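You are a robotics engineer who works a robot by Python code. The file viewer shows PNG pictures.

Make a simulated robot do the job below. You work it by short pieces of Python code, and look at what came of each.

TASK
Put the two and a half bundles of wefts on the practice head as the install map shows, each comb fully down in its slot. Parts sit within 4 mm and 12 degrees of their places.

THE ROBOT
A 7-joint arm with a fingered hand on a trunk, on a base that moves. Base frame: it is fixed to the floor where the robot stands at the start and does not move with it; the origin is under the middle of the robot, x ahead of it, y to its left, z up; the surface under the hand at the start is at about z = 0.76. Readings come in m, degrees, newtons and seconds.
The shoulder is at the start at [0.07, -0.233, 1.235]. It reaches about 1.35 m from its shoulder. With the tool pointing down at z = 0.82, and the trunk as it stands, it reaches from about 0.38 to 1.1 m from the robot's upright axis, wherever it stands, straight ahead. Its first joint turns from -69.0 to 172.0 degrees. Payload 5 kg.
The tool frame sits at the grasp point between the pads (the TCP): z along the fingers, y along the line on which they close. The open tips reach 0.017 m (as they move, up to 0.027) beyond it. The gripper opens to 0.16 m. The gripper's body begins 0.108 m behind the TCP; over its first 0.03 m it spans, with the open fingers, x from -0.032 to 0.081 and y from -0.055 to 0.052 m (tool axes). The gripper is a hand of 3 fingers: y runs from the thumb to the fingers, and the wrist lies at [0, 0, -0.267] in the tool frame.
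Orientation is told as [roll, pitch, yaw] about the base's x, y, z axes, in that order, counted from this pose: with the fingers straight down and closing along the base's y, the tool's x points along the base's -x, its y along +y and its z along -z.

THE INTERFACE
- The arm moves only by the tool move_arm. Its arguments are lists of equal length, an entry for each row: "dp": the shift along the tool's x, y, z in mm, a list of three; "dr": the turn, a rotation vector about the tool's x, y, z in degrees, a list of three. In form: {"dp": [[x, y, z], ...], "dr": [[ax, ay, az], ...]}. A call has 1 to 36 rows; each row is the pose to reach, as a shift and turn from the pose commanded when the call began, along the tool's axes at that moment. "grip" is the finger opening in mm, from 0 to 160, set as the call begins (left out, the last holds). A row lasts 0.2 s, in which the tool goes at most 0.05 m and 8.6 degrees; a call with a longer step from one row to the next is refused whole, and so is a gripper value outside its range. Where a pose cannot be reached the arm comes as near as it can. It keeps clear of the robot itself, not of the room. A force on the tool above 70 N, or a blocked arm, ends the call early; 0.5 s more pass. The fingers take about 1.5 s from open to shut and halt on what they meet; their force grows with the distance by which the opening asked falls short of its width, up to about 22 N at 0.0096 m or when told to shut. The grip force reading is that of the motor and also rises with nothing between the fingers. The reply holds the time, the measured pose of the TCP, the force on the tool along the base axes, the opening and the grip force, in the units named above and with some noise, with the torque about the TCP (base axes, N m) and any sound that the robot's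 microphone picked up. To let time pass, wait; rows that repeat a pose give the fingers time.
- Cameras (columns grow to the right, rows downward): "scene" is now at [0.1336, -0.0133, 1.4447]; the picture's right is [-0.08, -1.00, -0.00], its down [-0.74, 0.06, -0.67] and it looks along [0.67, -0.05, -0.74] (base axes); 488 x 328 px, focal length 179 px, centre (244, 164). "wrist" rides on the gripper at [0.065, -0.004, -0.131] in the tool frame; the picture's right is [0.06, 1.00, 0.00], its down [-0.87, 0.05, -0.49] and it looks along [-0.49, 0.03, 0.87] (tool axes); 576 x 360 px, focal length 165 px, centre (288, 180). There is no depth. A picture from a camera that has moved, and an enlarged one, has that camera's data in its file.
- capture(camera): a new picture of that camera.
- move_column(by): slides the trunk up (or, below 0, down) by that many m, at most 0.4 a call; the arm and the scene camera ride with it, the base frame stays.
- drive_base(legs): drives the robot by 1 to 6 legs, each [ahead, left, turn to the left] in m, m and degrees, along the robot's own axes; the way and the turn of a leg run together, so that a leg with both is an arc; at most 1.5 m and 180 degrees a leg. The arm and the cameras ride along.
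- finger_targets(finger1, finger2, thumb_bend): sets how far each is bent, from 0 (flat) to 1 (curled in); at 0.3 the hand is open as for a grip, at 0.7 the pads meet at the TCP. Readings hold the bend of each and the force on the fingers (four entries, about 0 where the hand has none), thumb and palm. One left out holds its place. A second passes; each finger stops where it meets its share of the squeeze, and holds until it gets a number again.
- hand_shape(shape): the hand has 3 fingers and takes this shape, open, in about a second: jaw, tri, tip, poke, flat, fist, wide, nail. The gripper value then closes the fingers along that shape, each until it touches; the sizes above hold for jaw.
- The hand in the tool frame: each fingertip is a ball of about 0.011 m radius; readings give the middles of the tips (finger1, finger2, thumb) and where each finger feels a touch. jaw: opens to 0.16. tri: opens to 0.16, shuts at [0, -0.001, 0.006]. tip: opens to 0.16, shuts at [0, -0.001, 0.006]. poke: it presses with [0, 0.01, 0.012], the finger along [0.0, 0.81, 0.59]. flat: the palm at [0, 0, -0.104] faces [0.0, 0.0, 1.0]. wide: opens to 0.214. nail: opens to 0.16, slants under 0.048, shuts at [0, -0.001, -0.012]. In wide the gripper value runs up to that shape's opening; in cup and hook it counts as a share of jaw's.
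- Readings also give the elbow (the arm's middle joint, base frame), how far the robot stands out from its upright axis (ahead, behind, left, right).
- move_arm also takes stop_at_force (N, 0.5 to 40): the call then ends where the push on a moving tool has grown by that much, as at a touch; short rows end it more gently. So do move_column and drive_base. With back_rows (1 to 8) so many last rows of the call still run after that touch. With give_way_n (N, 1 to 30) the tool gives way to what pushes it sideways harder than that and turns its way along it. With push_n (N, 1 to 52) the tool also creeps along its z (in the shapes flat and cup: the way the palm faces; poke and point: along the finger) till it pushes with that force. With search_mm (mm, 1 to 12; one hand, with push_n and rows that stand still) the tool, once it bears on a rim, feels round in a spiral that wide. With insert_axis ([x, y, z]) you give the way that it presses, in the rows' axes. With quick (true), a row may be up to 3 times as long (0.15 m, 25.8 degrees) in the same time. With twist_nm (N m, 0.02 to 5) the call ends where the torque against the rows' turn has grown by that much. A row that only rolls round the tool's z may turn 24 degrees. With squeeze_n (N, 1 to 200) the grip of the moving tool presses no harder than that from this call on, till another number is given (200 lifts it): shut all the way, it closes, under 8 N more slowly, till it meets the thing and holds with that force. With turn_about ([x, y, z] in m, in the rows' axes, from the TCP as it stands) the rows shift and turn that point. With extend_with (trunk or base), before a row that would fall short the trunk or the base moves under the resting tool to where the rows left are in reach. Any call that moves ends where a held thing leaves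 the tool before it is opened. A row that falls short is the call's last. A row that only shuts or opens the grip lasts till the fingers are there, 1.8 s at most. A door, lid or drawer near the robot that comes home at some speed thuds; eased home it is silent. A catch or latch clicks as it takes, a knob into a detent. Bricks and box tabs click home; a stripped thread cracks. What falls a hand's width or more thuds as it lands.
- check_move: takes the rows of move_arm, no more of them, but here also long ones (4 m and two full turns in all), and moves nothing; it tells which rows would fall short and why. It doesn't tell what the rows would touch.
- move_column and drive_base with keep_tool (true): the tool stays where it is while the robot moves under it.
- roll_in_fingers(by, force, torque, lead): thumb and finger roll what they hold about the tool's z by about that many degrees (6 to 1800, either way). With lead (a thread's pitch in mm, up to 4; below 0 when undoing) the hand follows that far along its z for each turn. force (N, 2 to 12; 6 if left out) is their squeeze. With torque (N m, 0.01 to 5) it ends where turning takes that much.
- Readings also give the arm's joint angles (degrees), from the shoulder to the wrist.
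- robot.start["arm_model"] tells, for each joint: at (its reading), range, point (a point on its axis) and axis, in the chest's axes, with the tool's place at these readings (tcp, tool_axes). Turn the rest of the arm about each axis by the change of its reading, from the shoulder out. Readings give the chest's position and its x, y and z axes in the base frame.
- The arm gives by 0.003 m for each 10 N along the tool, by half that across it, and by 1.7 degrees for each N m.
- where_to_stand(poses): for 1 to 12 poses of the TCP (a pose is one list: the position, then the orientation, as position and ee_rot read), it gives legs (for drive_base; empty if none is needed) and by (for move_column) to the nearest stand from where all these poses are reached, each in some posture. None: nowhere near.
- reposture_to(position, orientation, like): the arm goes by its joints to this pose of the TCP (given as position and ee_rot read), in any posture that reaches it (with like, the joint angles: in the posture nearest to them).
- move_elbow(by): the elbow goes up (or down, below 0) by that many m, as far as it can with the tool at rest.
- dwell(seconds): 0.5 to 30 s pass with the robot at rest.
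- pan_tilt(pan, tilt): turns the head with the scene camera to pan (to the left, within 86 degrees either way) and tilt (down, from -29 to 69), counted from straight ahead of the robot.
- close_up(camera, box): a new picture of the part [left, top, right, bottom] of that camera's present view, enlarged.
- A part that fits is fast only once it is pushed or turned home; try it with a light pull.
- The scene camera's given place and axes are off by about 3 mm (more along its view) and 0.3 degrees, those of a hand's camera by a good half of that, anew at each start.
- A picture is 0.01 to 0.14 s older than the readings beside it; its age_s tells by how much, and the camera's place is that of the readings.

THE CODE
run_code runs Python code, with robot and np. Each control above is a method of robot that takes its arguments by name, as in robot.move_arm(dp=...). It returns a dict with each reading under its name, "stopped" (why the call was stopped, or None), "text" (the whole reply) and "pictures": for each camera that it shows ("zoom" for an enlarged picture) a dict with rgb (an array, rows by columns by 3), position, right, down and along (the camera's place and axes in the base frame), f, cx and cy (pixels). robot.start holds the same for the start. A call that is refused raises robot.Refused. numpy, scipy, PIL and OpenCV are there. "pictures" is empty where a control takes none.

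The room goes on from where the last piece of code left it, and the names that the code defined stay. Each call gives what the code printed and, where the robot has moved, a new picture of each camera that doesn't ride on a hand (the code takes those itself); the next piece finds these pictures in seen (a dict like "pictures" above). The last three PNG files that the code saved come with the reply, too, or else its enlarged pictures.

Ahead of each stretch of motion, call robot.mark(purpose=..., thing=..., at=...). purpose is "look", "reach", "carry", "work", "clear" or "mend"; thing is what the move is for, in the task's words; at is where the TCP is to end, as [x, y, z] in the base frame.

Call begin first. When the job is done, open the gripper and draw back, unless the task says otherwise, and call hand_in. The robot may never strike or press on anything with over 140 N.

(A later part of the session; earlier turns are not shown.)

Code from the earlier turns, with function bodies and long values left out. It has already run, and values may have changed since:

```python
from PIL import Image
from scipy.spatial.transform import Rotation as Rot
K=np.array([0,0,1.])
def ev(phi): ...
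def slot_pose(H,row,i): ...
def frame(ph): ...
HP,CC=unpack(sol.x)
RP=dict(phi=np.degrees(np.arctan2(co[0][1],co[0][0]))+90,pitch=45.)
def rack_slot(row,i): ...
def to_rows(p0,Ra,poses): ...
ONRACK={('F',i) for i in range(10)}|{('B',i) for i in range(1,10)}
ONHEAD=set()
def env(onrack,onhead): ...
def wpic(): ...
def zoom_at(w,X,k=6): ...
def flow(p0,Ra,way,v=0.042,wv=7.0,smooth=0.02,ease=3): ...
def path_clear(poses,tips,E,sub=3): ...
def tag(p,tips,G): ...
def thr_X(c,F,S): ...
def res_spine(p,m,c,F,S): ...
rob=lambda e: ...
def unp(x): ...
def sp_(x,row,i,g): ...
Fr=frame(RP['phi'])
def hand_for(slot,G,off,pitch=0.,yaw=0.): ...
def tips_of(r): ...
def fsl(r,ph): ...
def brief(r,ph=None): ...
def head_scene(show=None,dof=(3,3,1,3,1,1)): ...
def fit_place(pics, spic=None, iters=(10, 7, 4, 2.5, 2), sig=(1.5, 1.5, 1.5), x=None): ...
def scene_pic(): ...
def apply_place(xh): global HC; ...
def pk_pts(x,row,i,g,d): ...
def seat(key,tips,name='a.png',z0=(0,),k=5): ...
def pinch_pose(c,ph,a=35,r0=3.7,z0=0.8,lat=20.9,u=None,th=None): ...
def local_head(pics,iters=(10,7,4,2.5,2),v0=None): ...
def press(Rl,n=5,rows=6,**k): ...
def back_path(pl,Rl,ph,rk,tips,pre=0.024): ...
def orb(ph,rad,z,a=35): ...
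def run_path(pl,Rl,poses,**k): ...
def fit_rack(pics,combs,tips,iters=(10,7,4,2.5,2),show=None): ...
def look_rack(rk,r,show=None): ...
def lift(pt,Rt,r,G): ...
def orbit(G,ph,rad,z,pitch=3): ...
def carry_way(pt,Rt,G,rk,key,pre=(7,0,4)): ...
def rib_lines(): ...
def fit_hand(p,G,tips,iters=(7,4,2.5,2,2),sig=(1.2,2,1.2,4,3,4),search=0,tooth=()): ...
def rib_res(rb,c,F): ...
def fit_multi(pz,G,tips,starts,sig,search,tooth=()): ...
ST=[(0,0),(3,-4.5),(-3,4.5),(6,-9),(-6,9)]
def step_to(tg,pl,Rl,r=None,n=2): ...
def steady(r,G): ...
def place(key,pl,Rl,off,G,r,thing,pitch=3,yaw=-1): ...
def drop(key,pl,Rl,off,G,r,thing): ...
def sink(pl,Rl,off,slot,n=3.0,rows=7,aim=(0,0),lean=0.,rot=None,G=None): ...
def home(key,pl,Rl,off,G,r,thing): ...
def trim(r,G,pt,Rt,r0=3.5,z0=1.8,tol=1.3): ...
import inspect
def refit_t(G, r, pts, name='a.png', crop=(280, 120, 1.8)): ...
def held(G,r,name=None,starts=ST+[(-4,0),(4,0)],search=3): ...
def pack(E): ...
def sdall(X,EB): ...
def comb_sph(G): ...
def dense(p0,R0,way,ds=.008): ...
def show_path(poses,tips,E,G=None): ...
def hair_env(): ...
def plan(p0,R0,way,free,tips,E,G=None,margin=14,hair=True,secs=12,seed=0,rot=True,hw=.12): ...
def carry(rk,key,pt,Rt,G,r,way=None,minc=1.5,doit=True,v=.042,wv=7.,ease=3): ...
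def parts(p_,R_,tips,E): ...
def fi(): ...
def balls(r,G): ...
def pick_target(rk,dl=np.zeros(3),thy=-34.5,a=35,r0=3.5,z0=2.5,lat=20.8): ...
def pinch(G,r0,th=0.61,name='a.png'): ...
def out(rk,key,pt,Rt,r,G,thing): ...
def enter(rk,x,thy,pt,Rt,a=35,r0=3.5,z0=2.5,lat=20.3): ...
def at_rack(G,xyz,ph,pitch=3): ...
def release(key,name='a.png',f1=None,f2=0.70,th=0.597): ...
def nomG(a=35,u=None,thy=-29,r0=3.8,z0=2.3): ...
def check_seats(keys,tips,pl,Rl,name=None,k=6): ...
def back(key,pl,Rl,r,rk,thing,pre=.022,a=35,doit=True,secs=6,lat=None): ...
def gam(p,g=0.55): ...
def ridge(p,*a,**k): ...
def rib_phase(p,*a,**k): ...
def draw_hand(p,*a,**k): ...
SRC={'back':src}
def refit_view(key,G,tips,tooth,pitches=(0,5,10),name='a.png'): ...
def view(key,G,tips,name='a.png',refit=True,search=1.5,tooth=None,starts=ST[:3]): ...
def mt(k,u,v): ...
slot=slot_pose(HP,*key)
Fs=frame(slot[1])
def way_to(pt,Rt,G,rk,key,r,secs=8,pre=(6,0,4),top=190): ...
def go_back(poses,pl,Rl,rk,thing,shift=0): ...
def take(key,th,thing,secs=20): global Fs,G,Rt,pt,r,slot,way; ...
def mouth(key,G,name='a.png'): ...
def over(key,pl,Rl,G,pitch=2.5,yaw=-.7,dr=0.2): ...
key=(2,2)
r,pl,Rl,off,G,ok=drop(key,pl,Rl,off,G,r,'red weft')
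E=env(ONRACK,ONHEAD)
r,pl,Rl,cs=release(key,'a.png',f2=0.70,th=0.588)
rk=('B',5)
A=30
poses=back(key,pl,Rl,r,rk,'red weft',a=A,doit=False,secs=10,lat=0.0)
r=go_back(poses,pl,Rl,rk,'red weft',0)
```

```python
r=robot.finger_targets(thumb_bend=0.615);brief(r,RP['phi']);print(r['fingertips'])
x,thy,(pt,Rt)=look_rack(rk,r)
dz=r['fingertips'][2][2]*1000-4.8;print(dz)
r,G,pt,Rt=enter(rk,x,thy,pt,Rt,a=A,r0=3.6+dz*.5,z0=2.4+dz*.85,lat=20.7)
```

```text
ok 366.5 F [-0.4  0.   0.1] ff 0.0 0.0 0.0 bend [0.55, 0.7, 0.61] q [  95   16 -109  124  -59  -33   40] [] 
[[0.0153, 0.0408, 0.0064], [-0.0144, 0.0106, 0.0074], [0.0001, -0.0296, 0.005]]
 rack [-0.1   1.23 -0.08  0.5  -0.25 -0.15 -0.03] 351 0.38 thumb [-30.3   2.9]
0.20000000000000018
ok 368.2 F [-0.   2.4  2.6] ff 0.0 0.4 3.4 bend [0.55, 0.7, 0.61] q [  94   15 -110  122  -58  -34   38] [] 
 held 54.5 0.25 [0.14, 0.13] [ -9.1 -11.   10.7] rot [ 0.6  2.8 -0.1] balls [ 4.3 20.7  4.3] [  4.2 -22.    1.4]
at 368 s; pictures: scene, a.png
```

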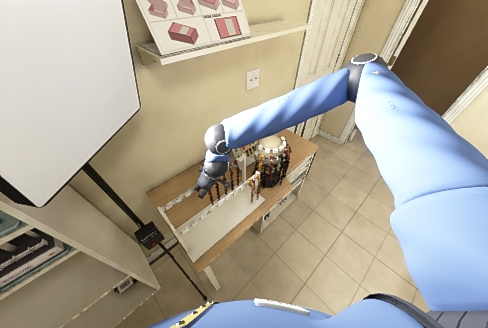

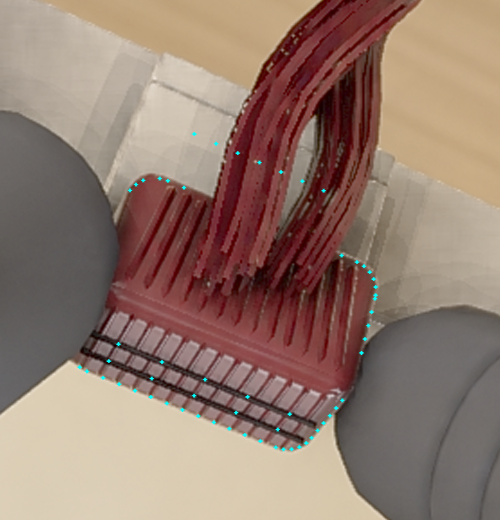

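```python
key=(2,0);take(key,0.622,'red weft')
```

```text
ok 369.1 F [0.4 3.1 1.9] ff 0.0 10.1 14.0 bend [0.55, 0.71, 0.62] q [  94   15 -110  122  -58  -34   38] [] 
 held 47.9 0.24 [-0.06, -0.06] [ -8.7 -12.1  10.7] rot [ 0.4  2.4 -0.4] balls [ 4.4 16.8  4.2] [  4.5 -22.4   4.2]
ok 370.7 F [-0.1  0.1  0.5] ff 0.0 11.6 11.6 bend [0.55, 0.7, 0.62] q [  97   16 -109  124  -60  -32   40] [] 
 held 46.9 0.26 [0.1, 0.08] [-9.1 -9.4 10.2] rot [ 0.7  2.8 -1.9] balls [ 4.6 19.8  3.9] [  4.3 -19.9   3. ]
[[0.0153, 0.0408, 0.0064], [-0.0146, 0.01, 0.0058], [0.0007, -0.0266, 0.0043]]
 plan 361 3590 -> 1634
 carry 19 ((3.5, 'f1', 'postB33'), 17) every row is in reach
   [ -93. -228.   97.] rad 413 (18.4, 'comb', 'rpB5')
   [ -85. -219.  115.] rad 404 (26.0, 'comb', 'spineB4')
   [ -73. -205.  143.] rad 389 (51.6, 'comb', 'spineB4')
   [ -68. -183.  156.] rad 368 (64.8, 'comb', 'spineB4')
   [ -65. -161.  165.] rad 346 (74.4, 'comb', 'spineB4')
   [ -62. -140.  174.] rad 324 (83.5, 'comb', 'spineB3')
   [ -59. -118.  183.] rad 302 (93.0, 'comb', 'spineB3')
   [-56. -96. 192.] rad 281 (102.2, 'comb', 'spineB2')
   [-53. -75. 200.] rad 260 (111.6, 'comb', 'spineB2')
   [-50. -54. 209.] rad 239 (120.9, 'comb', 'spineB1')
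   [-47. -33. 216.] rad 218 (127.8, 'comb', 'spineB1')
   [-53. -17. 198.] rad 202 (110.6, 'comb', 'spineB1')
   [-62.  -2. 174.] rad 186 (83.9, 'f1', 'spineB1')
   [-70.  13. 150.] rad 171 (58.0, 'f1', 'spineB1')
   [-79.  27. 126.] rad 157 (37.9, 'f1', 'spineB1')
   [-87.  42. 103.] rad 144 (23.1, 'f1', 'rpB0')
   [-93.  58.  84.] rad 129 (6.7, 'f1', 'postB33')
   [-93.  77.  79.] rad 110 (5.0, 'f1', 'postB33')
   [-93.  85.  77.] rad 102 (3.8, 'comb', 'pocket2.0')
at 372 s; pictures: scene, a.png
```

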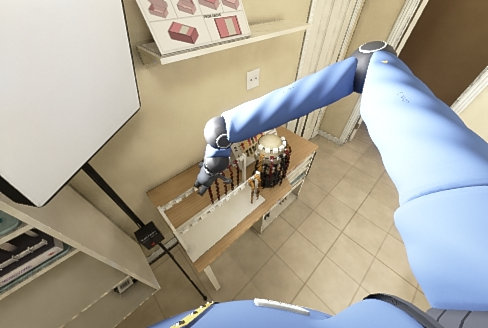

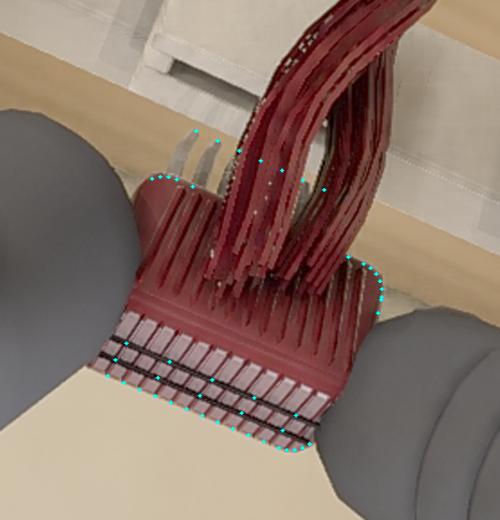

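```python
E=env(ONRACK,ONHEAD);tp=tips_of(r);z=slot[0][2]
for o in ((0,0,-16.3),(0,0,2),(4,0,4),(6,0,4),(10,0,15),(16,0,25),(16,4,30),(22,8,40)): print(o,parts(*hand_for(slot,G,o,3,-.5),tp,E))
pre=hand_for(slot,G,(4,0,5),3)
way=[(pt+Fr@np.array([.026,.018,.02]),Rt),at_rack(G,(-62,-70,140),160),at_rack(G,(-70,40,135),112),hand_for(slot,G,(13,2,22),3),pre]
way=plan(pt,Rt,way,[0,1,2,3],tp,E,G,secs=30,margin=20,hw=.15)
poses=carry(rk,key,pt,Rt,G,r,way=way,doit=False,v=.04,ease=4);show_path(poses,tp,E,G)
```

```text
(0, 0, -16.3) {'thumb': (4.4, 'pocket2.0'), 'f1': (8.7, 'postB33'), 'f2': (6.0, 'pocket2.0'), 'body': (75.8, 'spineB1'), 'cam': (55.5, 'spineB1')}
(0, 0, 2) {'thumb': (10.5, 'pocket3.0'), 'f1': (14.6, 'postB33'), 'f2': (18.9, 'pocket3.0'), 'body': (92.8, 'spineB1'), 'cam': (73.8, 'spineB1')}
(4, 0, 4) {'thumb': (14.4, 'pocket3.0'), 'f1': (12.4, 'postB33'), 'f2': (21.7, 'pocket3.0'), 'body': (93.7, 'spineB1'), 'cam': (75.8, 'spineB1')}
(6, 0, 4) {'thumb': (16.4, 'pocket3.0'), 'f1': (10.8, 'postB33'), 'f2': (23.2, 'pocket3.0'), 'body': (93.2, 'spineB1'), 'cam': (75.8, 'spineB1')}
(10, 0, 15) {'thumb': (20.3, 'pocket3.0'), 'f1': (15.2, 'postB33'), 'f2': (26.3, 'pocket3.0'), 'body': (103.0, 'spineB1'), 'cam': (86.8, 'spineB1')}
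(16, 0, 25) {'thumb': (27.2, 'pocket3.0'), 'f1': (21.9, 'postB33'), 'f2': (32.2, 'pocket3.0'), 'body': (111.9, 'spineB1'), 'cam': (97.1, 'spineB1')}
(16, 4, 30) {'thumb': (29.2, 'pocket3.0'), 'f1': (26.0, 'postB33'), 'f2': (31.6, 'pocket3.0'), 'body': (115.8, 'spineB1'), 'cam': (102.2, 'spineB1')}
(22, 8, 40) {'thumb': (39.2, 'pocket3.0'), 'f1': (35.1, 'postB33'), 'f2': (39.3, 'pocket3.0'), 'body': (124.3, 'spineB1'), 'cam': (111.9, 'spineB2')}
 plan 555 765 -> 719
 carry 19 ((12.5, 'f1', 'postB33'), 18) every row is in reach
   [ -92. -228.   94.] rad 413 (15.7, 'comb', 'rpB5')
   [ -81. -220.  103.] rad 404 (18.9, 'comb', 'spineB4')
   [ -72. -204.  111.] rad 388 (24.1, 'comb', 'spineB4')
   [ -69. -181.  113.] rad 365 (25.5, 'comb', 'spineB4')
   [ -66. -156.  115.] rad 340 (30.2, 'comb', 'spineB3')
   [ -63. -131.  117.] rad 315 (32.4, 'comb', 'spineB3')
   [ -59. -106.  118.] rad 290 (36.3, 'comb', 'spineB2')
   [-55. -81. 120.] rad 265 (40.0, 'comb', 'spineB2')
   [-56. -59. 120.] rad 244 (39.5, 'comb', 'spineB1')
   [-58. -39. 120.] rad 224 (32.4, 'f1', 'spineB2')
   [-61. -20. 119.] rad 204 (28.2, 'f1', 'spineB2')
   [-63.   0. 119.] rad 184 (22.6, 'f1', 'spineB1')
   [-65.  19. 118.] rad 165 (21.3, 'f1', 'spineB1')
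   [-70.  37. 115.] rad 147 (30.0, 'f1', 'spineB1')
   [-80.  53. 107.] rad 132 (24.4, 'f1', 'rpB0')
   [-89.  67. 100.] rad 119 (22.4, 'f1', 'postB33')
   [-95.  77.  93.] rad 110 (18.4, 'f1', 'postB33')
   [-94.  84.  83.] rad 103 (9.9, 'comb', 'pocket2.0')
   [-93.  87.  78.] rad 100 (4.5, 'comb', 'pocket2.0')
at 372 s; pictures: scene
```

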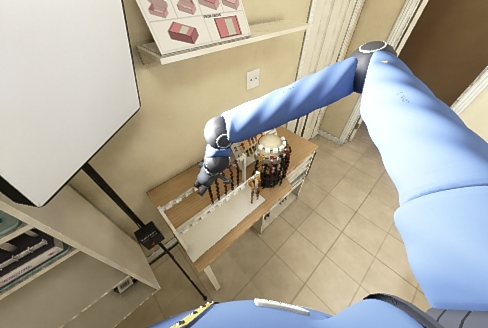

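```python
r=carry(rk,key,pt,Rt,G,r,way=way,minc=6,v=.04,ease=4)
pl,Rl,off,G=view(key,G,tips_of(r))
```

```text
carry 19 ((12.5, 'f1', 'postB33'), 18) every row is in reach
ok 376.1 F [0.6 0.2 0.2] ff 0.0 11.8 11.6 bend [0.55, 0.7, 0.62] q [ 107    3 -131   89  -76    0  123] [] 
 tip [ 3.93 -1.54  4.95] rot [-3.1  1.9  4.1] | slip [ 0.3  0.1 -0.1] [-2.9 -1.3  4.3] sc 41 rb [0.4, -0.75] | v [1.4 0.4 0.8] (147, 0.29)
at 377 s; pictures: scene, a.png
```

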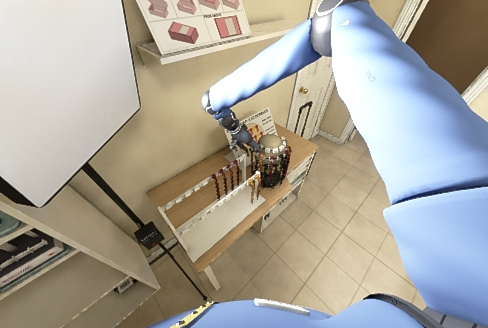

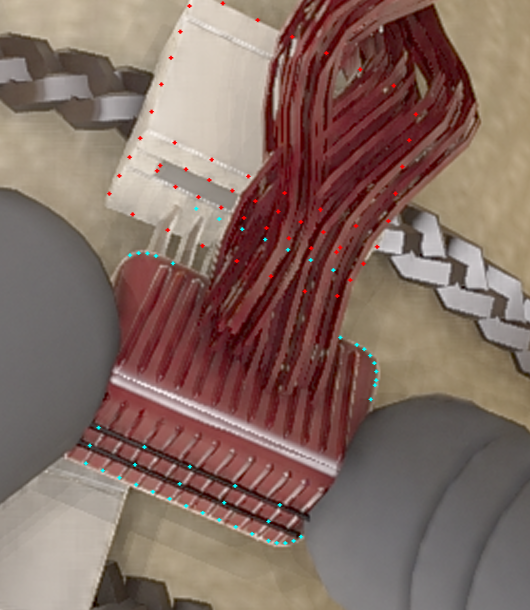

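```python
def head_pics(w,key,tips,G):
    s,ph=slot_pose(HP,*key);row=key[0];e=ev(ph);t=np.cross(K,e);sg=1 if key[1]==0 else -1
    if row==2: L=[s-K*.005,s+K*.036-e*.012+t*.02,s+K*.036-e*.03+t*.05,s-K*.065+t*.022]
    else: L=[s-K*.005,s-K*.01-t*.038-e*.01,s-K*.01+t*.038-e*.01,s-K*.055+e*.012-t*.02,s-K*.055+e*.012+t*.025]
    return [tag(zoom_at(w,X_,5),tips,G) for X_ in L]
G=(np.array([-9.1,-9.4,10.2])/1000,G[1]@Rot.from_rotvec([2.9,1.3,-4.3],degrees=True).as_matrix())
pl,Rl,off,G=view(key,G,tips_of(r),starts=[(0,0)]);mouth(key,G,'b.png')
```

```text
tip [ 4.18 -0.2   5.11] rot [-0.5  1.9  0.1] | slip [ 0.6 -0.1  0.1] [-0.3 -1.3  0.4] sc 42 rb [-0.45, -0.44] | v [1.4 0.4 0.7] (162, 0.4)
at 377 s; pictures: a.png, b.png
```

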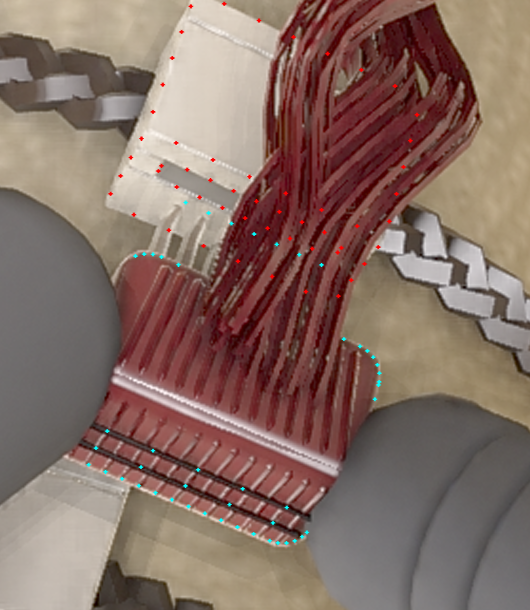

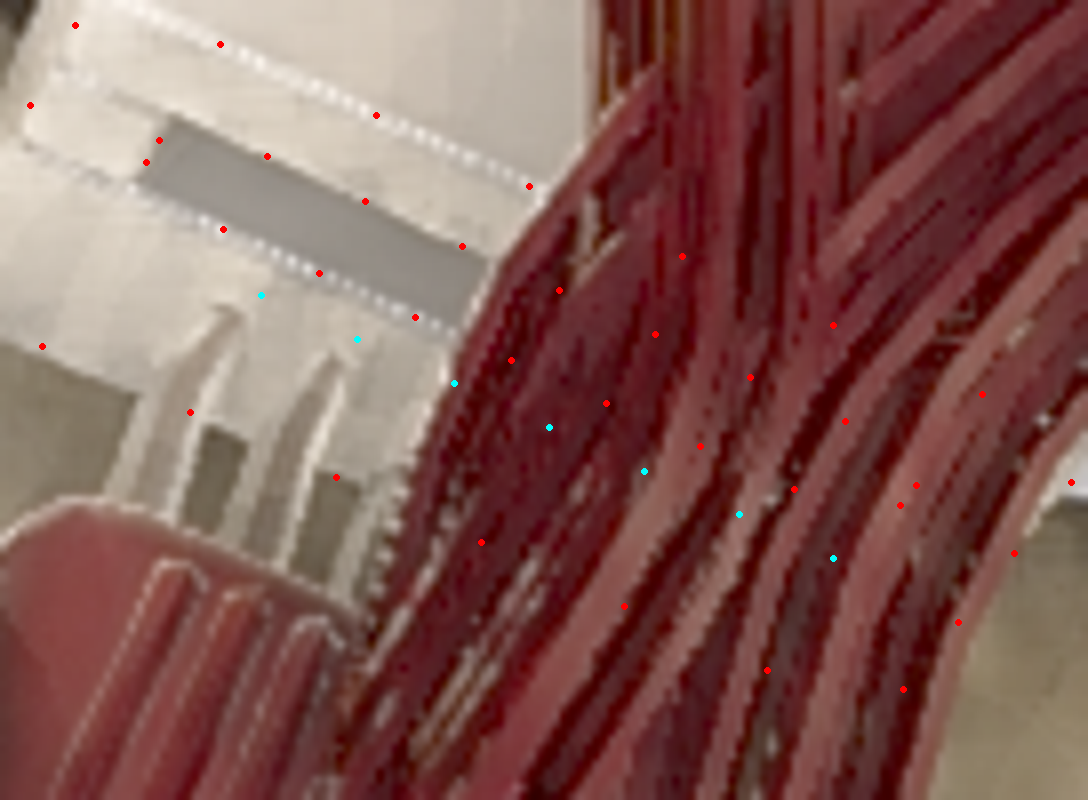

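```python
pl,Rl,off,G=view(key,G,tips_of(r),tooth=[mt(0,238,312),mt(1,338,357)],name=None,starts=[(0,0)])
def over(key,pl,Rl,G,pitch=2.5,yaw=-.7,dr=0.2):
    slot=slot_pose(HP,*key);r=step_to(hand_for(slot,G,(dr,0,2.0),pitch,yaw),pl,Rl);brief(r,slot[1])
    pl,Rl,off,G=view(key,G,tips_of(r),name=None,starts=[(0,0)]);mouth(key,G);return r,pl,Rl,off,G
r,pl,Rl,off,G=over(key,pl,Rl,G)
```

```text
tip [3.84 0.08 5.39] rot [-0.1  3.1 -0.3] | slip [0.2 0.1 0.1] [ 0.4  1.2 -0.4] sc 40 rb [-0.42, -0.4] | v [1.4 0.4 0.7] (162, 0.4)
ok 377.7 F [ 0.1 -0.4 -0.3] ff 0.0 11.7 11.8 bend [0.55, 0.7, 0.62] q [ 107    3 -131   88  -76    1  123] [] 
 tip [1.21 0.6  1.11] rot [ 0.4  1.3 -1.2] | slip [0.1 0.  0. ] [ 0.2 -1.4 -0.5] sc 41 rb [-0.37, -0.34] | v [ 2.5 -0.6  1. ] (153, 0.4)
at 378 s; pictures: scene, a.png
```

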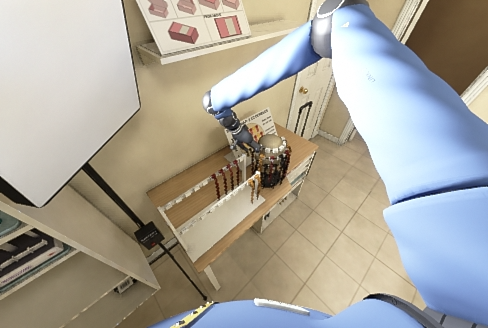

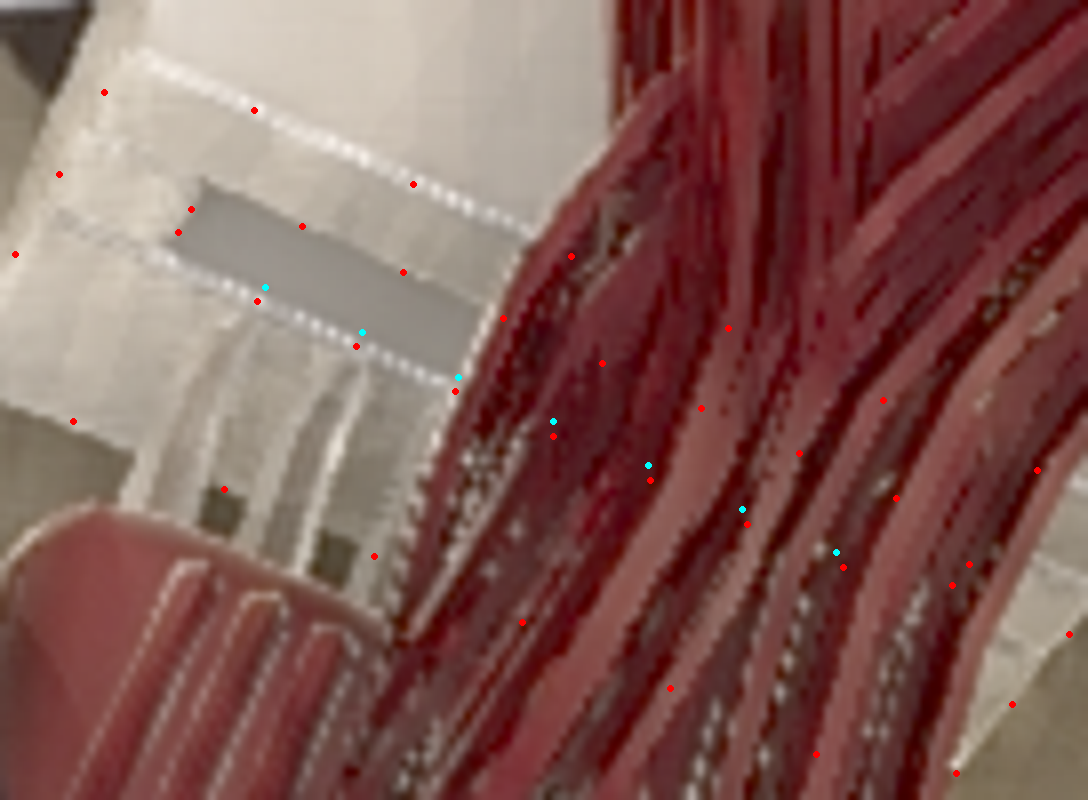

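```python
pl,Rl,off,G=view(key,G,tips_of(r),tooth=[mt(0,254,321),mt(1,355,366)],name=None,starts=[(0,0)])
ST0=ST;view.__defaults__=('a.png',True,1.5,None,[(0,0)])
r,pl,Rl,off,G,ok=drop(key,pl,Rl,off,G,r,'red weft');print(ok,fsl({'wrist_force':r['wrist_force']},slot[1]))
E=env(ONRACK,ONHEAD);print(parts(pl,Rl,(-33,40.8,12),E))
```

```text
tip [0.55 0.49 1.45] rot [ 0.2  3.1 -1.3] | slip [ 0.1 -0.   0.1] [-0.3  1.7 -0.1] sc 34 rb [-0.36, -0.28] | v [ 2.5 -0.6  1. ] (153, 0.4)
ok 379.4 F [ 0.  -0.2 -0.3] ff 0.0 11.7 11.7 bend [0.55, 0.7, 0.62] q [ 106    3 -131   88  -76    0  123] [] 
 tip [-0.01  0.4  -4.8 ] rot [-0.3  4.8  0. ] | slip [0.3 0.2 0.5] [-0.5  1.7  1.3] sc 37 rb [-0.56, None] | v [ 2.  -0.   1.9] (152, 0.31)
ok 382.2 F [0.4 0.1 1.6] ff 0.1 12.7 13.0 bend [0.55, 0.7, 0.62] q [ 106    5 -130   88  -74    2  120] [] 
 tip [  0.97   0.59 -15.68] rot [ 1.  -1.2 -2.1] | slip [ 0.  -0.2  0.1] [ 0.7 -2.3 -2.2] sc 43 rb [0.06, 0.1] | v [ 2.9 -0.3  1.1] (152, 0.21)
 centre [ 6.46 -0.05  8.43]
True [1.2 0.5 4.4]
{'thumb': (3.0, 'spine2.1'), 'f1': (10.3, 'postB33'), 'f2': (6.2, 'pocket2.0'), 'body': (85.1, 'spineB1'), 'cam': (65.5, 'spineB1')}
at 383 s; pictures: scene, a.png
```

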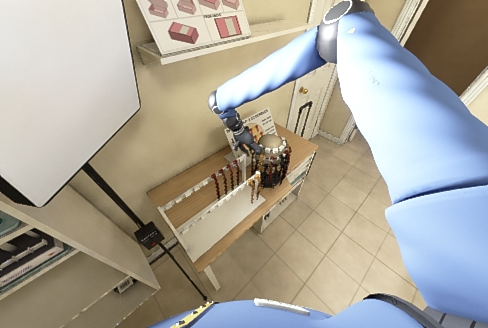

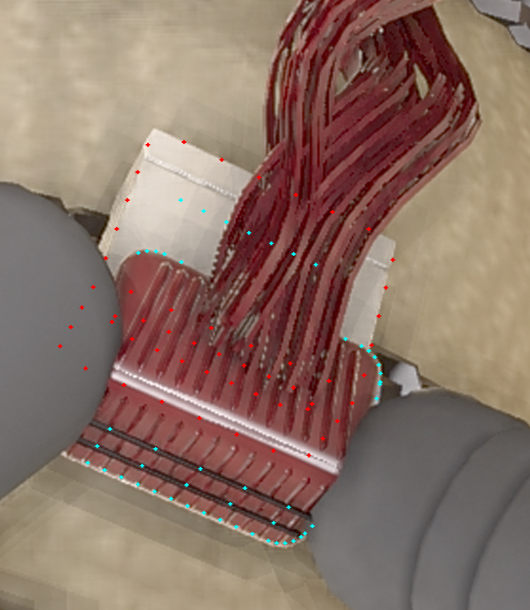

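```python
r,pl,Rl,cs=release(key,'a.png',f2=0.68,th=0.597);print(r['fingertips'])
check_seats([(2,0),(2,2),(1,0),(1,1)],tips_of(r),pl,Rl,'b.png')
print(fit_place([],scene_pic(),sig=(3,3,3)))
```

```text
ok 384.1 F [ 0.4 -0.4  1.2] ff 0.0 0.0 0.0 bend [0.55, 0.68, 0.61] q [ 106    5 -130   88  -74    2  120] [] 
 spine centre [6.21 0.28 7.53] rot [ 1.4  1.4 -1.9] v [2.32 0.66 1.54] (146, 0.19) 0.35
[[0.0153, 0.0408, 0.0064], [-0.0148, 0.0135, 0.0058], [-0.0002, -0.0314, 0.005]]
(2, 0) [6.5 0.3 7.7] [ 0.  -1.   0.1] 63 52
(2, 2) [6.7 0.8 7.7] [ 1.5 -0.9  0.1] 73 58
(1, 0) [ 6.5 -0.2  7.7] [-0.   0.7  0.4] 72 62
(1, 1) [6.6 0.2 7.3] [-0.  -0.1 -0.4] 57 44
(array([ 0.9331,  0.1212,  0.1251, -0.    , -0.    ,  0.    ,  0.    , -0.    ,  0.    ,  0.0048, -0.1519, -0.1701,  0.0174,  0.0004,  0.0008]), np.float64(0.301809275762838))
at 384 s; pictures: scene, a.png, b.png
```

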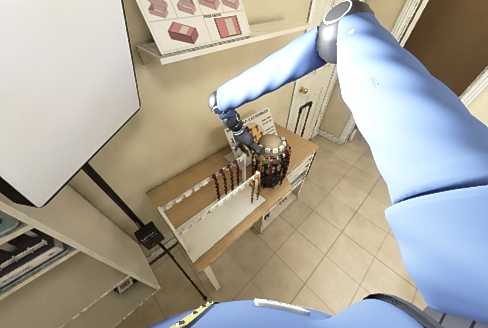

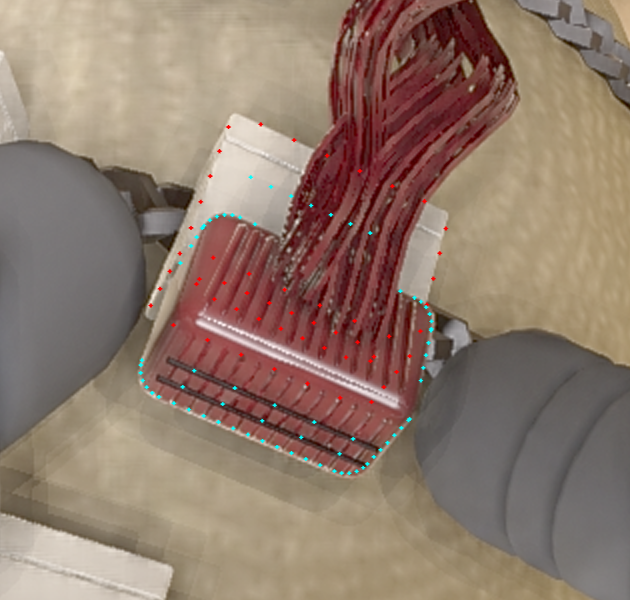

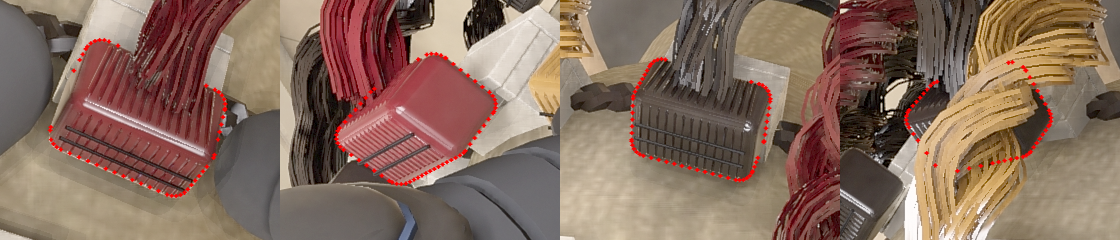

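```python
w=wpic();Image.fromarray(w['rgb']).save('b.png')
z_=robot.close_up(camera='scene',box=[222,108,292,155]);Image.fromarray(z_['pictures']['zoom']['rgb']).save('a.png')
```

```text
at 384 s; pictures: b.png, a.png
```

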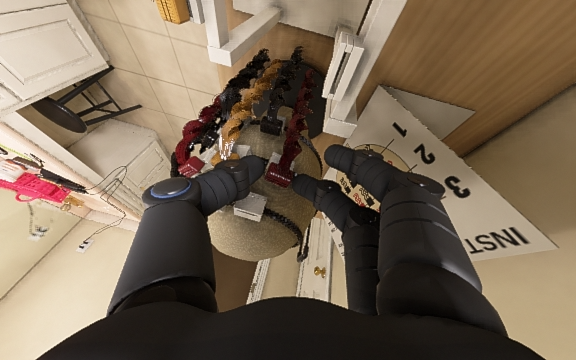

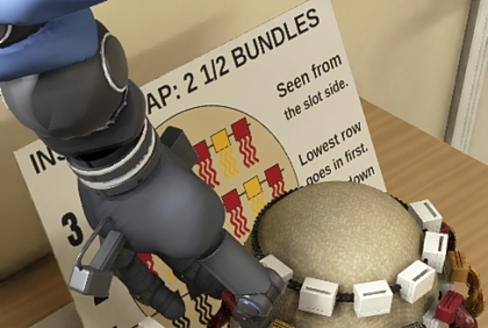

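```python
rk=('B',4);A=35;E=env(ONRACK,ONHEAD);tp=tips_of(r)
pg,R=pick_target(rk);ap=Fr@np.array([np.sin(np.radians(A)),0,np.cos(np.radians(A))]);pp=pg+ap*.022
p1=pl+Fs@np.array([.002,0,.002]);Gn=nomG(33)
way=[(pl+Fs@np.array([.008,0,.011]),Rl),(pl+Fs@np.array([.018,0,.034]),Rl),at_rack(Gn,(-65,0,125),140),(pp+Fr@np.array([.018,.016,.024]),R),(pp,R)]
way=way[:1]+plan(*way[0],way[1:],[0,1],tp,E,None,secs=12,margin=22)
poses=[(p1,Rl)]+flow(p1,Rl,way,v=.045);show_path(poses,tp,E);ck=robot.check_move(**to_rows(pl,Rl,poses))['text'];print(ck[:100])
assert path_clear(poses[3:],tp,E)[0][0]>4 and ck.startswith('every')
r=go_back(poses,pl,Rl,rk,'red weft',0)
x,thy,(pt,Rt)=look_rack(rk,r,show='a.png')
```

```text
plan 246 1086 -> 967
   [-91.  92.  57.] rad 95 (0.2, 'thumb', 'spine2.0')
   [-92.  88.  64.] rad 100 (1.5, 'thumb', 'spine2.0')
   [-93.  82.  86.] rad 105 (16.3, 'f1', 'postB33')
   [-93.  70.  98.] rad 117 (23.5, 'f1', 'postB33')
   [-92.  54. 103.] rad 133 (27.4, 'f1', 'rpB0')
   [-91.  38. 109.] rad 148 (29.8, 'f1', 'rpB0')
   [-91.  21. 114.] rad 165 (22.1, 'f1', 'spineB1')
   [-90.   4. 119.] rad 181 (23.7, 'f1', 'spineB1')
   [-89. -13. 124.] rad 198 (28.7, 'f1', 'spineB1')
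   [-88. -29. 124.] rad 214 (28.1, 'f1', 'spineB2')
   [-87. -44. 122.] rad 229 (25.2, 'f1', 'spineB2')
   [-86. -60. 119.] rad 245 (25.1, 'f1', 'spineB2')
   [-84. -76. 117.] rad 261 (23.7, 'f1', 'spineB3')
   [-83. -93. 114.] rad 277 (25.8, 'f1', 'spineB3')
   [ -81. -109.  112.] rad 294 (30.7, 'f1', 'spineB3')
   [ -79. -126.  110.] rad 310 (34.1, 'f1', 'spineB4')
   [ -77. -143.  107.] rad 327 (35.2, 'f2', 'spineB4')
   [ -75. -160.  105.] rad 344 (35.3, 'f2', 'spineB4')
   [ -76. -175.  100.] rad 359 (31.3, 'thumb', 'spineB3')
   [ -86. -186.   85.] rad 370 (15.4, 'thumb', 'spineB4')
   [ -91. -190.   79.] rad 375 (6.7, 'thumb', 'spineB4')
every row is in reach
fingertips at the last pose, as now bent (base frame): [[0.479, 0.091, 1.029],
ok 389.6 F [0.5 0.8 0.5] ff 0.0 0.0 0.0 bend [0.55, 0.68, 0.59] q [ 106   16 -125  126  -40  -36   37] [] 
[[0.0153, 0.0408, 0.0064], [-0.0151, 0.0151, 0.0056], [0.0001, -0.0339, 0.0049]]
 rack [ 0.26 -0.03  2.04  0.61 -0.2  -0.19 -0.22] 396 0.35 thumb [-33.9   2.5]
at 390 s; pictures: scene, a.png
```

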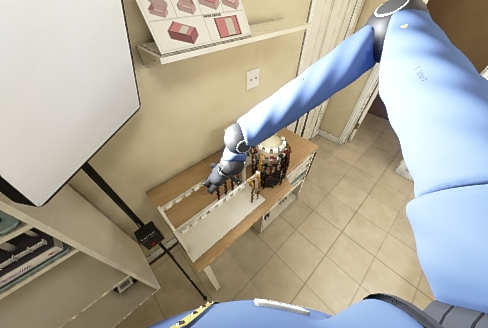

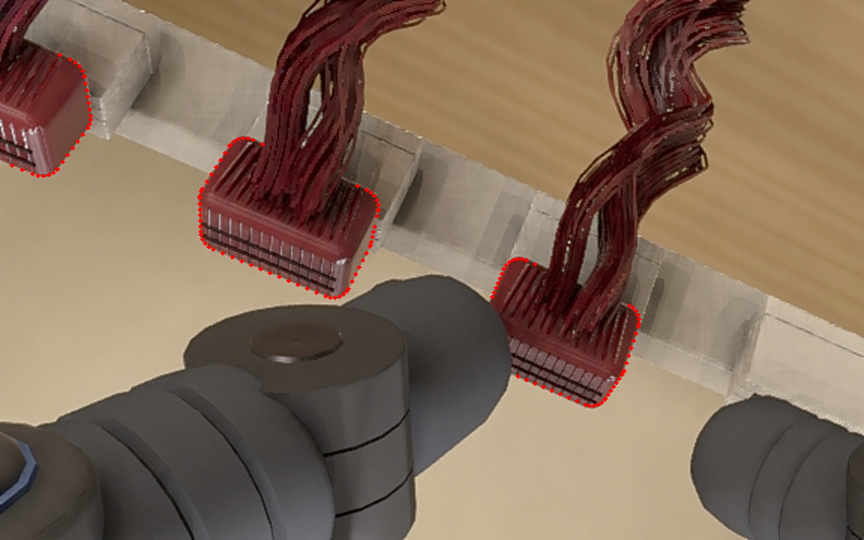

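```python
r,G,pt,Rt=enter(rk,x,thy,pt,Rt,r0=3.6,z0=2.6,lat=20.9)
```

```text
ok 391.2 F [ 2.3 -2.8  5. ] ff 0.0 0.1 8.4 bend [0.55, 0.68, 0.6] q [ 105   15 -126  123  -37  -36   34] [] 
 held 65.3 0.22 [0.15, 0.13] [ -9.1 -14.   10. ] rot [ 2.   1.8 -0.2] balls [ 3.2 22.3  1.8] [  6.6 -29.3   1.4]
at 391 s; pictures: scene, a.png
```

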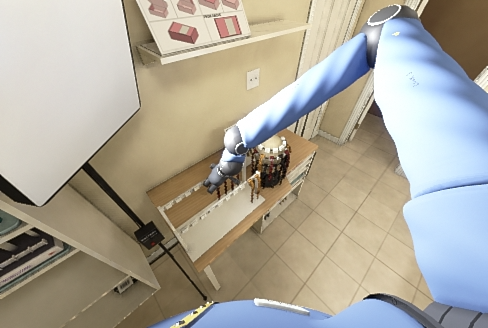

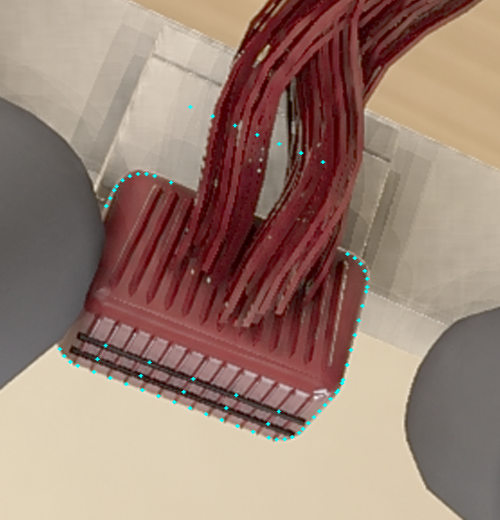

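```python
key=(3,5);take(key,0.618,'red weft',secs=22)
```

```text
ok 392.5 F [ 1.2 -0.6  3.8] ff 0.0 11.6 13.3 bend [0.55, 0.72, 0.61] q [ 105   15 -126  123  -37  -35   34] [] 
 held 45.1 0.21 [0.13, 0.13] [ -9.6 -12.4   9.2] rot [ 0.4  1.5 -1.2] balls [ 3.9 19.7  2. ] [  5.6 -19.4   3.9]
ok 394.0 F [ 0.8 -0.9  0. ] ff 0.0 12.0 12.0 bend [0.55, 0.72, 0.6] q [ 107   16 -124  125  -39  -34   36] [] 
 held 45.8 0.31 [-0.06, -0.05] [ -9.2 -12.3   9.7] rot [ 0.7 -5.3 -1.2] balls [ 5.  20.5  3.1] [  6.  -19.4   4.1]
[[0.0153, 0.0408, 0.0064], [-0.0148, 0.0065, 0.0029], [0.0001, -0.0305, 0.0038]]
 plan 344 1671 -> 1490
 carry 21 ((23.3, 'thumb', 'pocket3.5'), 20) every row is in reach
   [ -90. -185.   96.] rad 370 (19.2, 'comb', 'rpB4')
   [ -79. -178.  113.] rad 363 (29.6, 'comb', 'spineB3')
   [ -72. -153.  137.] rad 338 (46.3, 'comb', 'spineB3')
   [ -65. -123.  163.] rad 307 (72.8, 'comb', 'spineB3')
   [-58. -92. 190.] rad 276 (100.2, 'comb', 'spineB2')
   [-41. -61. 203.] rad 247 (118.8, 'comb', 'spineB1')
   [-15. -30. 204.] rad 221 (131.9, 'comb', 'spineB1')
   [ 11.   0. 205.] rad 200 (138.4, 'comb', 'pocket3.1')
   [ 34.  32. 203.] rad 183 (124.5, 'comb', 'pocket3.1')
   [ 46.  67. 188.] rad 163 (101.0, 'comb', 'pocket3.1')
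   [ 57. 102. 173.] rad 149 (79.3, 'comb', 'pocket3.2')
   [ 60. 137. 163.] rad 137 (62.7, 'comb', 'pocket3.2')
   [ 57. 171. 157.] rad 126 (51.6, 'comb', 'pocket3.3')
   [ 55. 205. 152.] rad 124 (46.9, 'comb', 'pocket3.3')
   [ 52. 239. 147.] rad 132 (49.8, 'comb', 'pocket3.4')
   [ 40. 259. 142.] rad 131 (47.7, 'comb', 'pocket3.4')
   [ 23. 270. 138.] rad 125 (40.0, 'comb', 'pocket3.4')
   [  6. 281. 133.] rad 122 (34.9, 'comb', 'pocket3.5')
   [-11. 284. 128.] rad 115 (27.1, 'comb', 'pocket3.5')
   [-25. 271. 124.] rad 97 (9.4, 'comb', 'pocket3.5')
   [-31. 266. 122.] rad 90 (3.8, 'comb', 'pocket3.5')
at 395 s; pictures: scene, a.png
```

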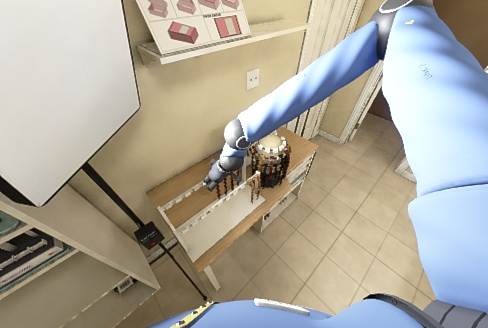

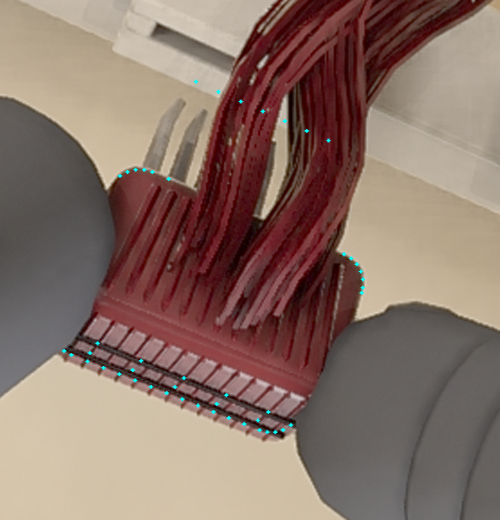

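```python
G=(G[0]+[0,0,-.0006],G[1]@Rot.from_rotvec([0,6.5,0],degrees=True).as_matrix())
G=refit_t(G,r,[(0,183,101),(1,205,111)],name='b.png')
def hair_env():
    H={}
    for k in ONRACK: H['hair%s%d'%k]=(rack_slot(*k)[0],Fr,np.array([12,-11,-175])/1000,np.array([34,11,8])/1000)
    for k in ONHEAD: p_,ph_=slot_pose(HP,*k);H['hair%d.%d'%k]=(p_,frame(ph_),np.array([12,-13,-175])/1000,np.array([(30,40,48)[k[0]-1],13,8])/1000)
    return H
way=way_to(pt,Rt,G,rk,key,r,secs=22)
poses=carry(rk,key,pt,Rt,G,r,way=way,doit=False);show_path(poses[8:],tips_of(r),env(ONRACK,ONHEAD),G)
r=carry(rk,key,pt,Rt,G,r,way=way,minc=6)
pl,Rl,off,G=view(key,G,tips_of(r))
```

```text
refit 44.3 0.24 [0.18, 0.2] [ -9.3 -12.3   8.9] [ 1.2  0.9 -2.5] [array([ 3.8, 20.6,  2.8]), array([  5.6, -19.2,   4.3])]
 plan 339 1732 -> 1538
 carry 22 ((22.6, 'thumb', 'pocket3.5'), 21) every row is in reach
   [ 32.  34. 198.] rad 180 (118.3, 'comb', 'pocket3.1')
   [ 46.  69. 186.] rad 162 (97.7, 'comb', 'pocket3.2')
   [ 60. 104. 174.] rad 151 (81.0, 'comb', 'pocket3.2')
   [ 74. 139. 162.] rad 148 (71.3, 'comb', 'pocket3.2')
   [ 74. 167. 155.] rad 143 (62.4, 'comb', 'pocket3.3')
   [ 68. 192. 150.] rad 136 (54.5, 'comb', 'pocket3.3')
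   [ 61. 216. 146.] rad 133 (50.4, 'comb', 'pocket3.3')
   [ 55. 241. 142.] rad 135 (49.6, 'comb', 'pocket3.4')
   [ 49. 266. 138.] rad 142 (54.8, 'comb', 'pocket3.4')
   [ 40. 287. 134.] rad 149 (58.7, 'comb', 'spine2.5')
   [ 14. 289. 131.] rad 133 (44.5, 'comb', 'pocket3.5')
   [-10. 284. 128.] rad 116 (27.4, 'comb', 'pocket3.5')
   [-25. 271. 124.] rad 97 (9.4, 'comb', 'pocket3.5')
   [-31. 266. 122.] rad 90 (3.8, 'comb', 'pocket3.5')
 carry 22 ((22.6, 'thumb', 'pocket3.5'), 21) every row is in reach
ok 399.4 F [-0.3  0.3 -0.3] ff 0.0 11.9 11.9 bend [0.55, 0.72, 0.6] q [ 104   34 -132   66  -46   59  -85] [] 
 tip [8.7  0.98 3.29] rot [-0.4  2.5 -0.1] | slip [ 0.6 -0.2 -0.7] [-0.5 -0.2  0.4] sc 29 rb [-0.03, -0.07] | v [ 0.7 -1.4 -0.5] (212, 0.27)
at 400 s; pictures: scene, b.png, a.png
```

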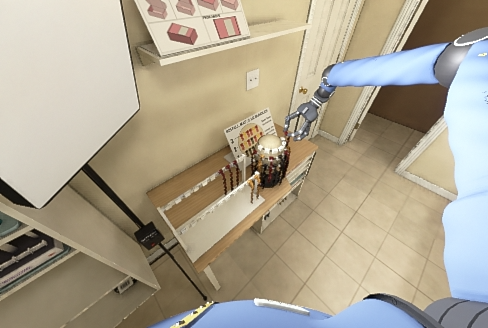

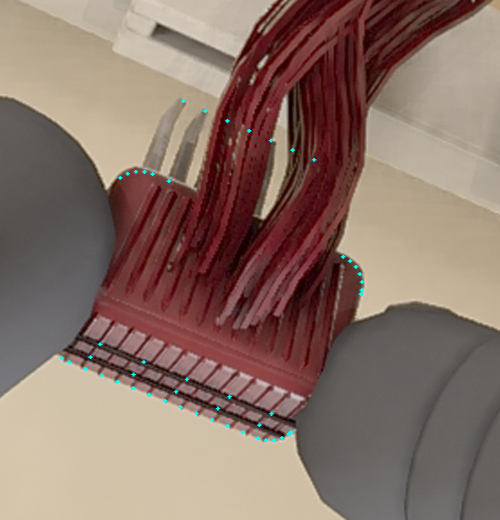

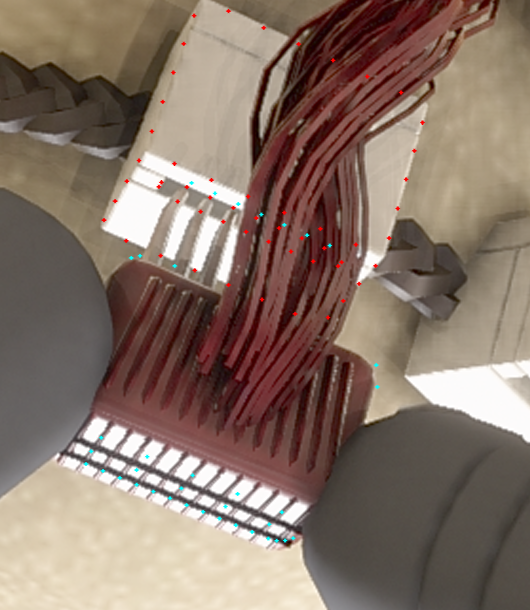

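```python
R0_=G[1]@Rot.from_rotvec([-.5,-.2,.4],degrees=True).as_matrix().T;G=(np.array([-9.3,-12.3,8.9])/1000,R0_);G0=G
pl,Rl,off,G=view(key,G,tips_of(r),refit=False,name='b.png')
def over(key,pl,Rl,G,pitch=2.5,yaw=-.7,dr=0.2,refit=True):
    slot=slot_pose(HP,*key);r=step_to(hand_for(slot,G,(dr,0,2.0),pitch,yaw),pl,Rl);brief(r,slot[1])
    pl,Rl,off,G=view(key,G,tips_of(r),name=None,refit=refit);mouth(key,G);return r,pl,Rl,off,G
r,pl,Rl,off,G=over(key,pl,Rl,G,refit=False,dr=.6)
```

```text
tip [8.11 1.42 4.11] rot [ 0.1  2.7 -0.5]  | v [ 0.7 -1.4 -0.5] (211, 0.27)
ok 401.8 F [ 0.1 -0.  -0.1] ff 0.0 11.8 11.9 bend [0.55, 0.72, 0.6] q [ 104   34 -132   67  -46   58  -84] [] 
 tip [ 1.14 -0.33  4.03] rot [-0.1  2.3 -0.5]  | v [-0.6 -0.3 -0.7] (216, 0.29)
at 402 s; pictures: scene, b.png, a.png
```

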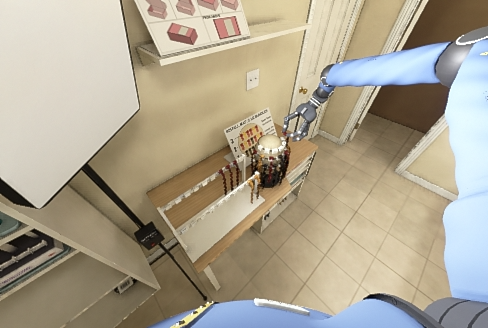

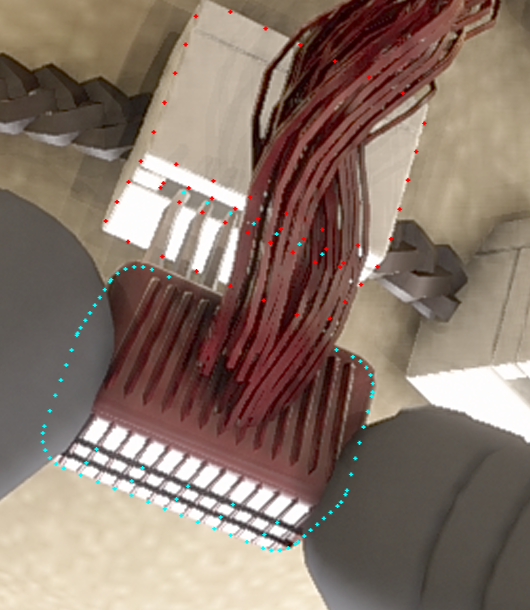

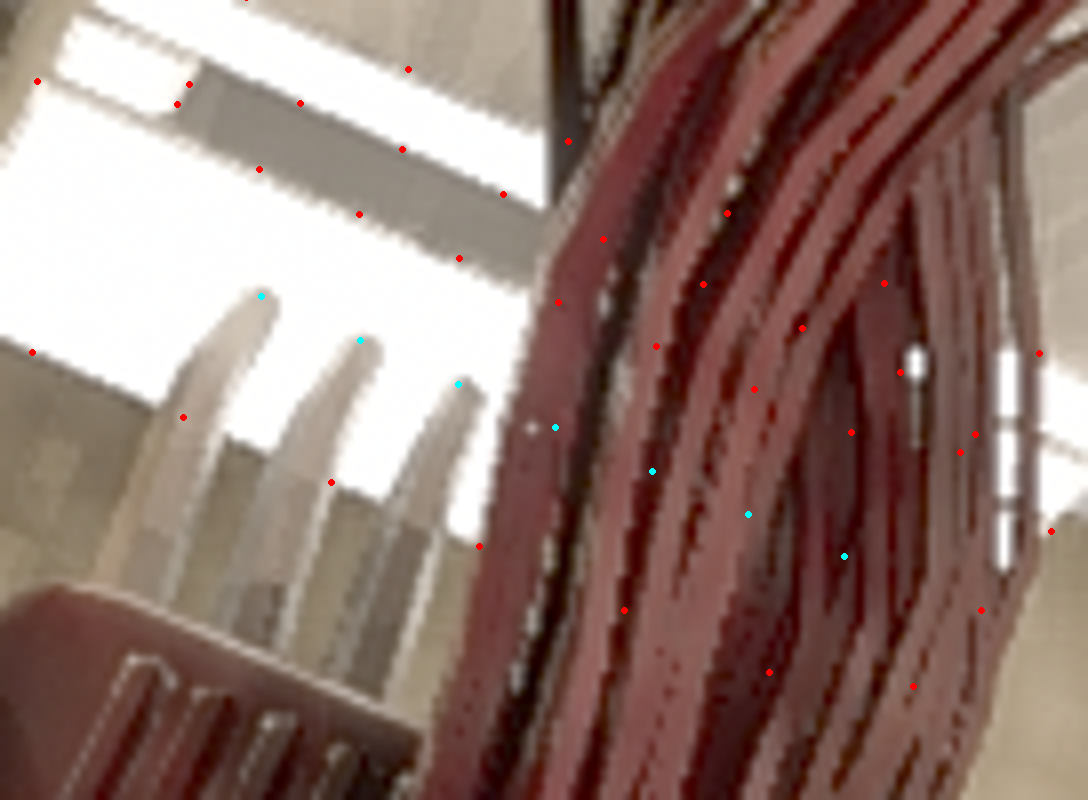

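```python
src=inspect.getsource(view).replace("        s='| slip","        if sc<MINSC and not tt: print('  (refit dropped, sc %.0f)'%sc);G=G0;m=None\n        s='| slip").replace("starts=ST[:3]","starts=[(0,0)]");exec(src);SRC['view']=src;MINSC=41
r=sink(pl,Rl,off,slot,rows=9,aim=(.2,0));brief(r,slot[1])
pl,Rl,off,G=view(key,G,tips_of(r))
if off[2]<-2.3 and abs(off[0])<1.5:
    r,pl,Rl,off,G,ok=home(key,pl,Rl,off,G,r,'red weft');print(ok,fsl({'wrist_force':r['wrist_force']},slot[1]))
```

```text
ok 403.8 F [ 0.   0.  -0.3] ff 0.0 11.9 12.0 bend [0.55, 0.72, 0.6] q [ 103   34 -132   67  -45   57  -84] [] 
  (refit dropped, sc 38)
 tip [ 0.   -0.05 -4.6 ] rot [-0.1  2.3 -0.5] | slip [0. 0. 0.] [0. 0. 0.] sc 38 rb [0.06, 0.03] | v [ 0.3 -1.4 -0.9] (138, 0.23)
ok 408.1 F [ 0.5 -0.4  1.9] ff 0.1 13.1 12.8 bend [0.55, 0.72, 0.6] q [ 103   34 -132   67  -45   56  -84] [] 
  (refit dropped, sc 33)
 tip [ -0.38  -0.03 -16.48] rot [0.2 1.4 0.1] | slip [0. 0. 0.] [0. 0. 0.] sc 33 rb [-0.05, -0.05] | v [ 0.4 -1.7 -0.5] (164, 0.2)
 centre [ 6.19 -0.09  7.37]
True [ 1.2 -0.8  4. ]
at 409 s; pictures: scene, a.png
```

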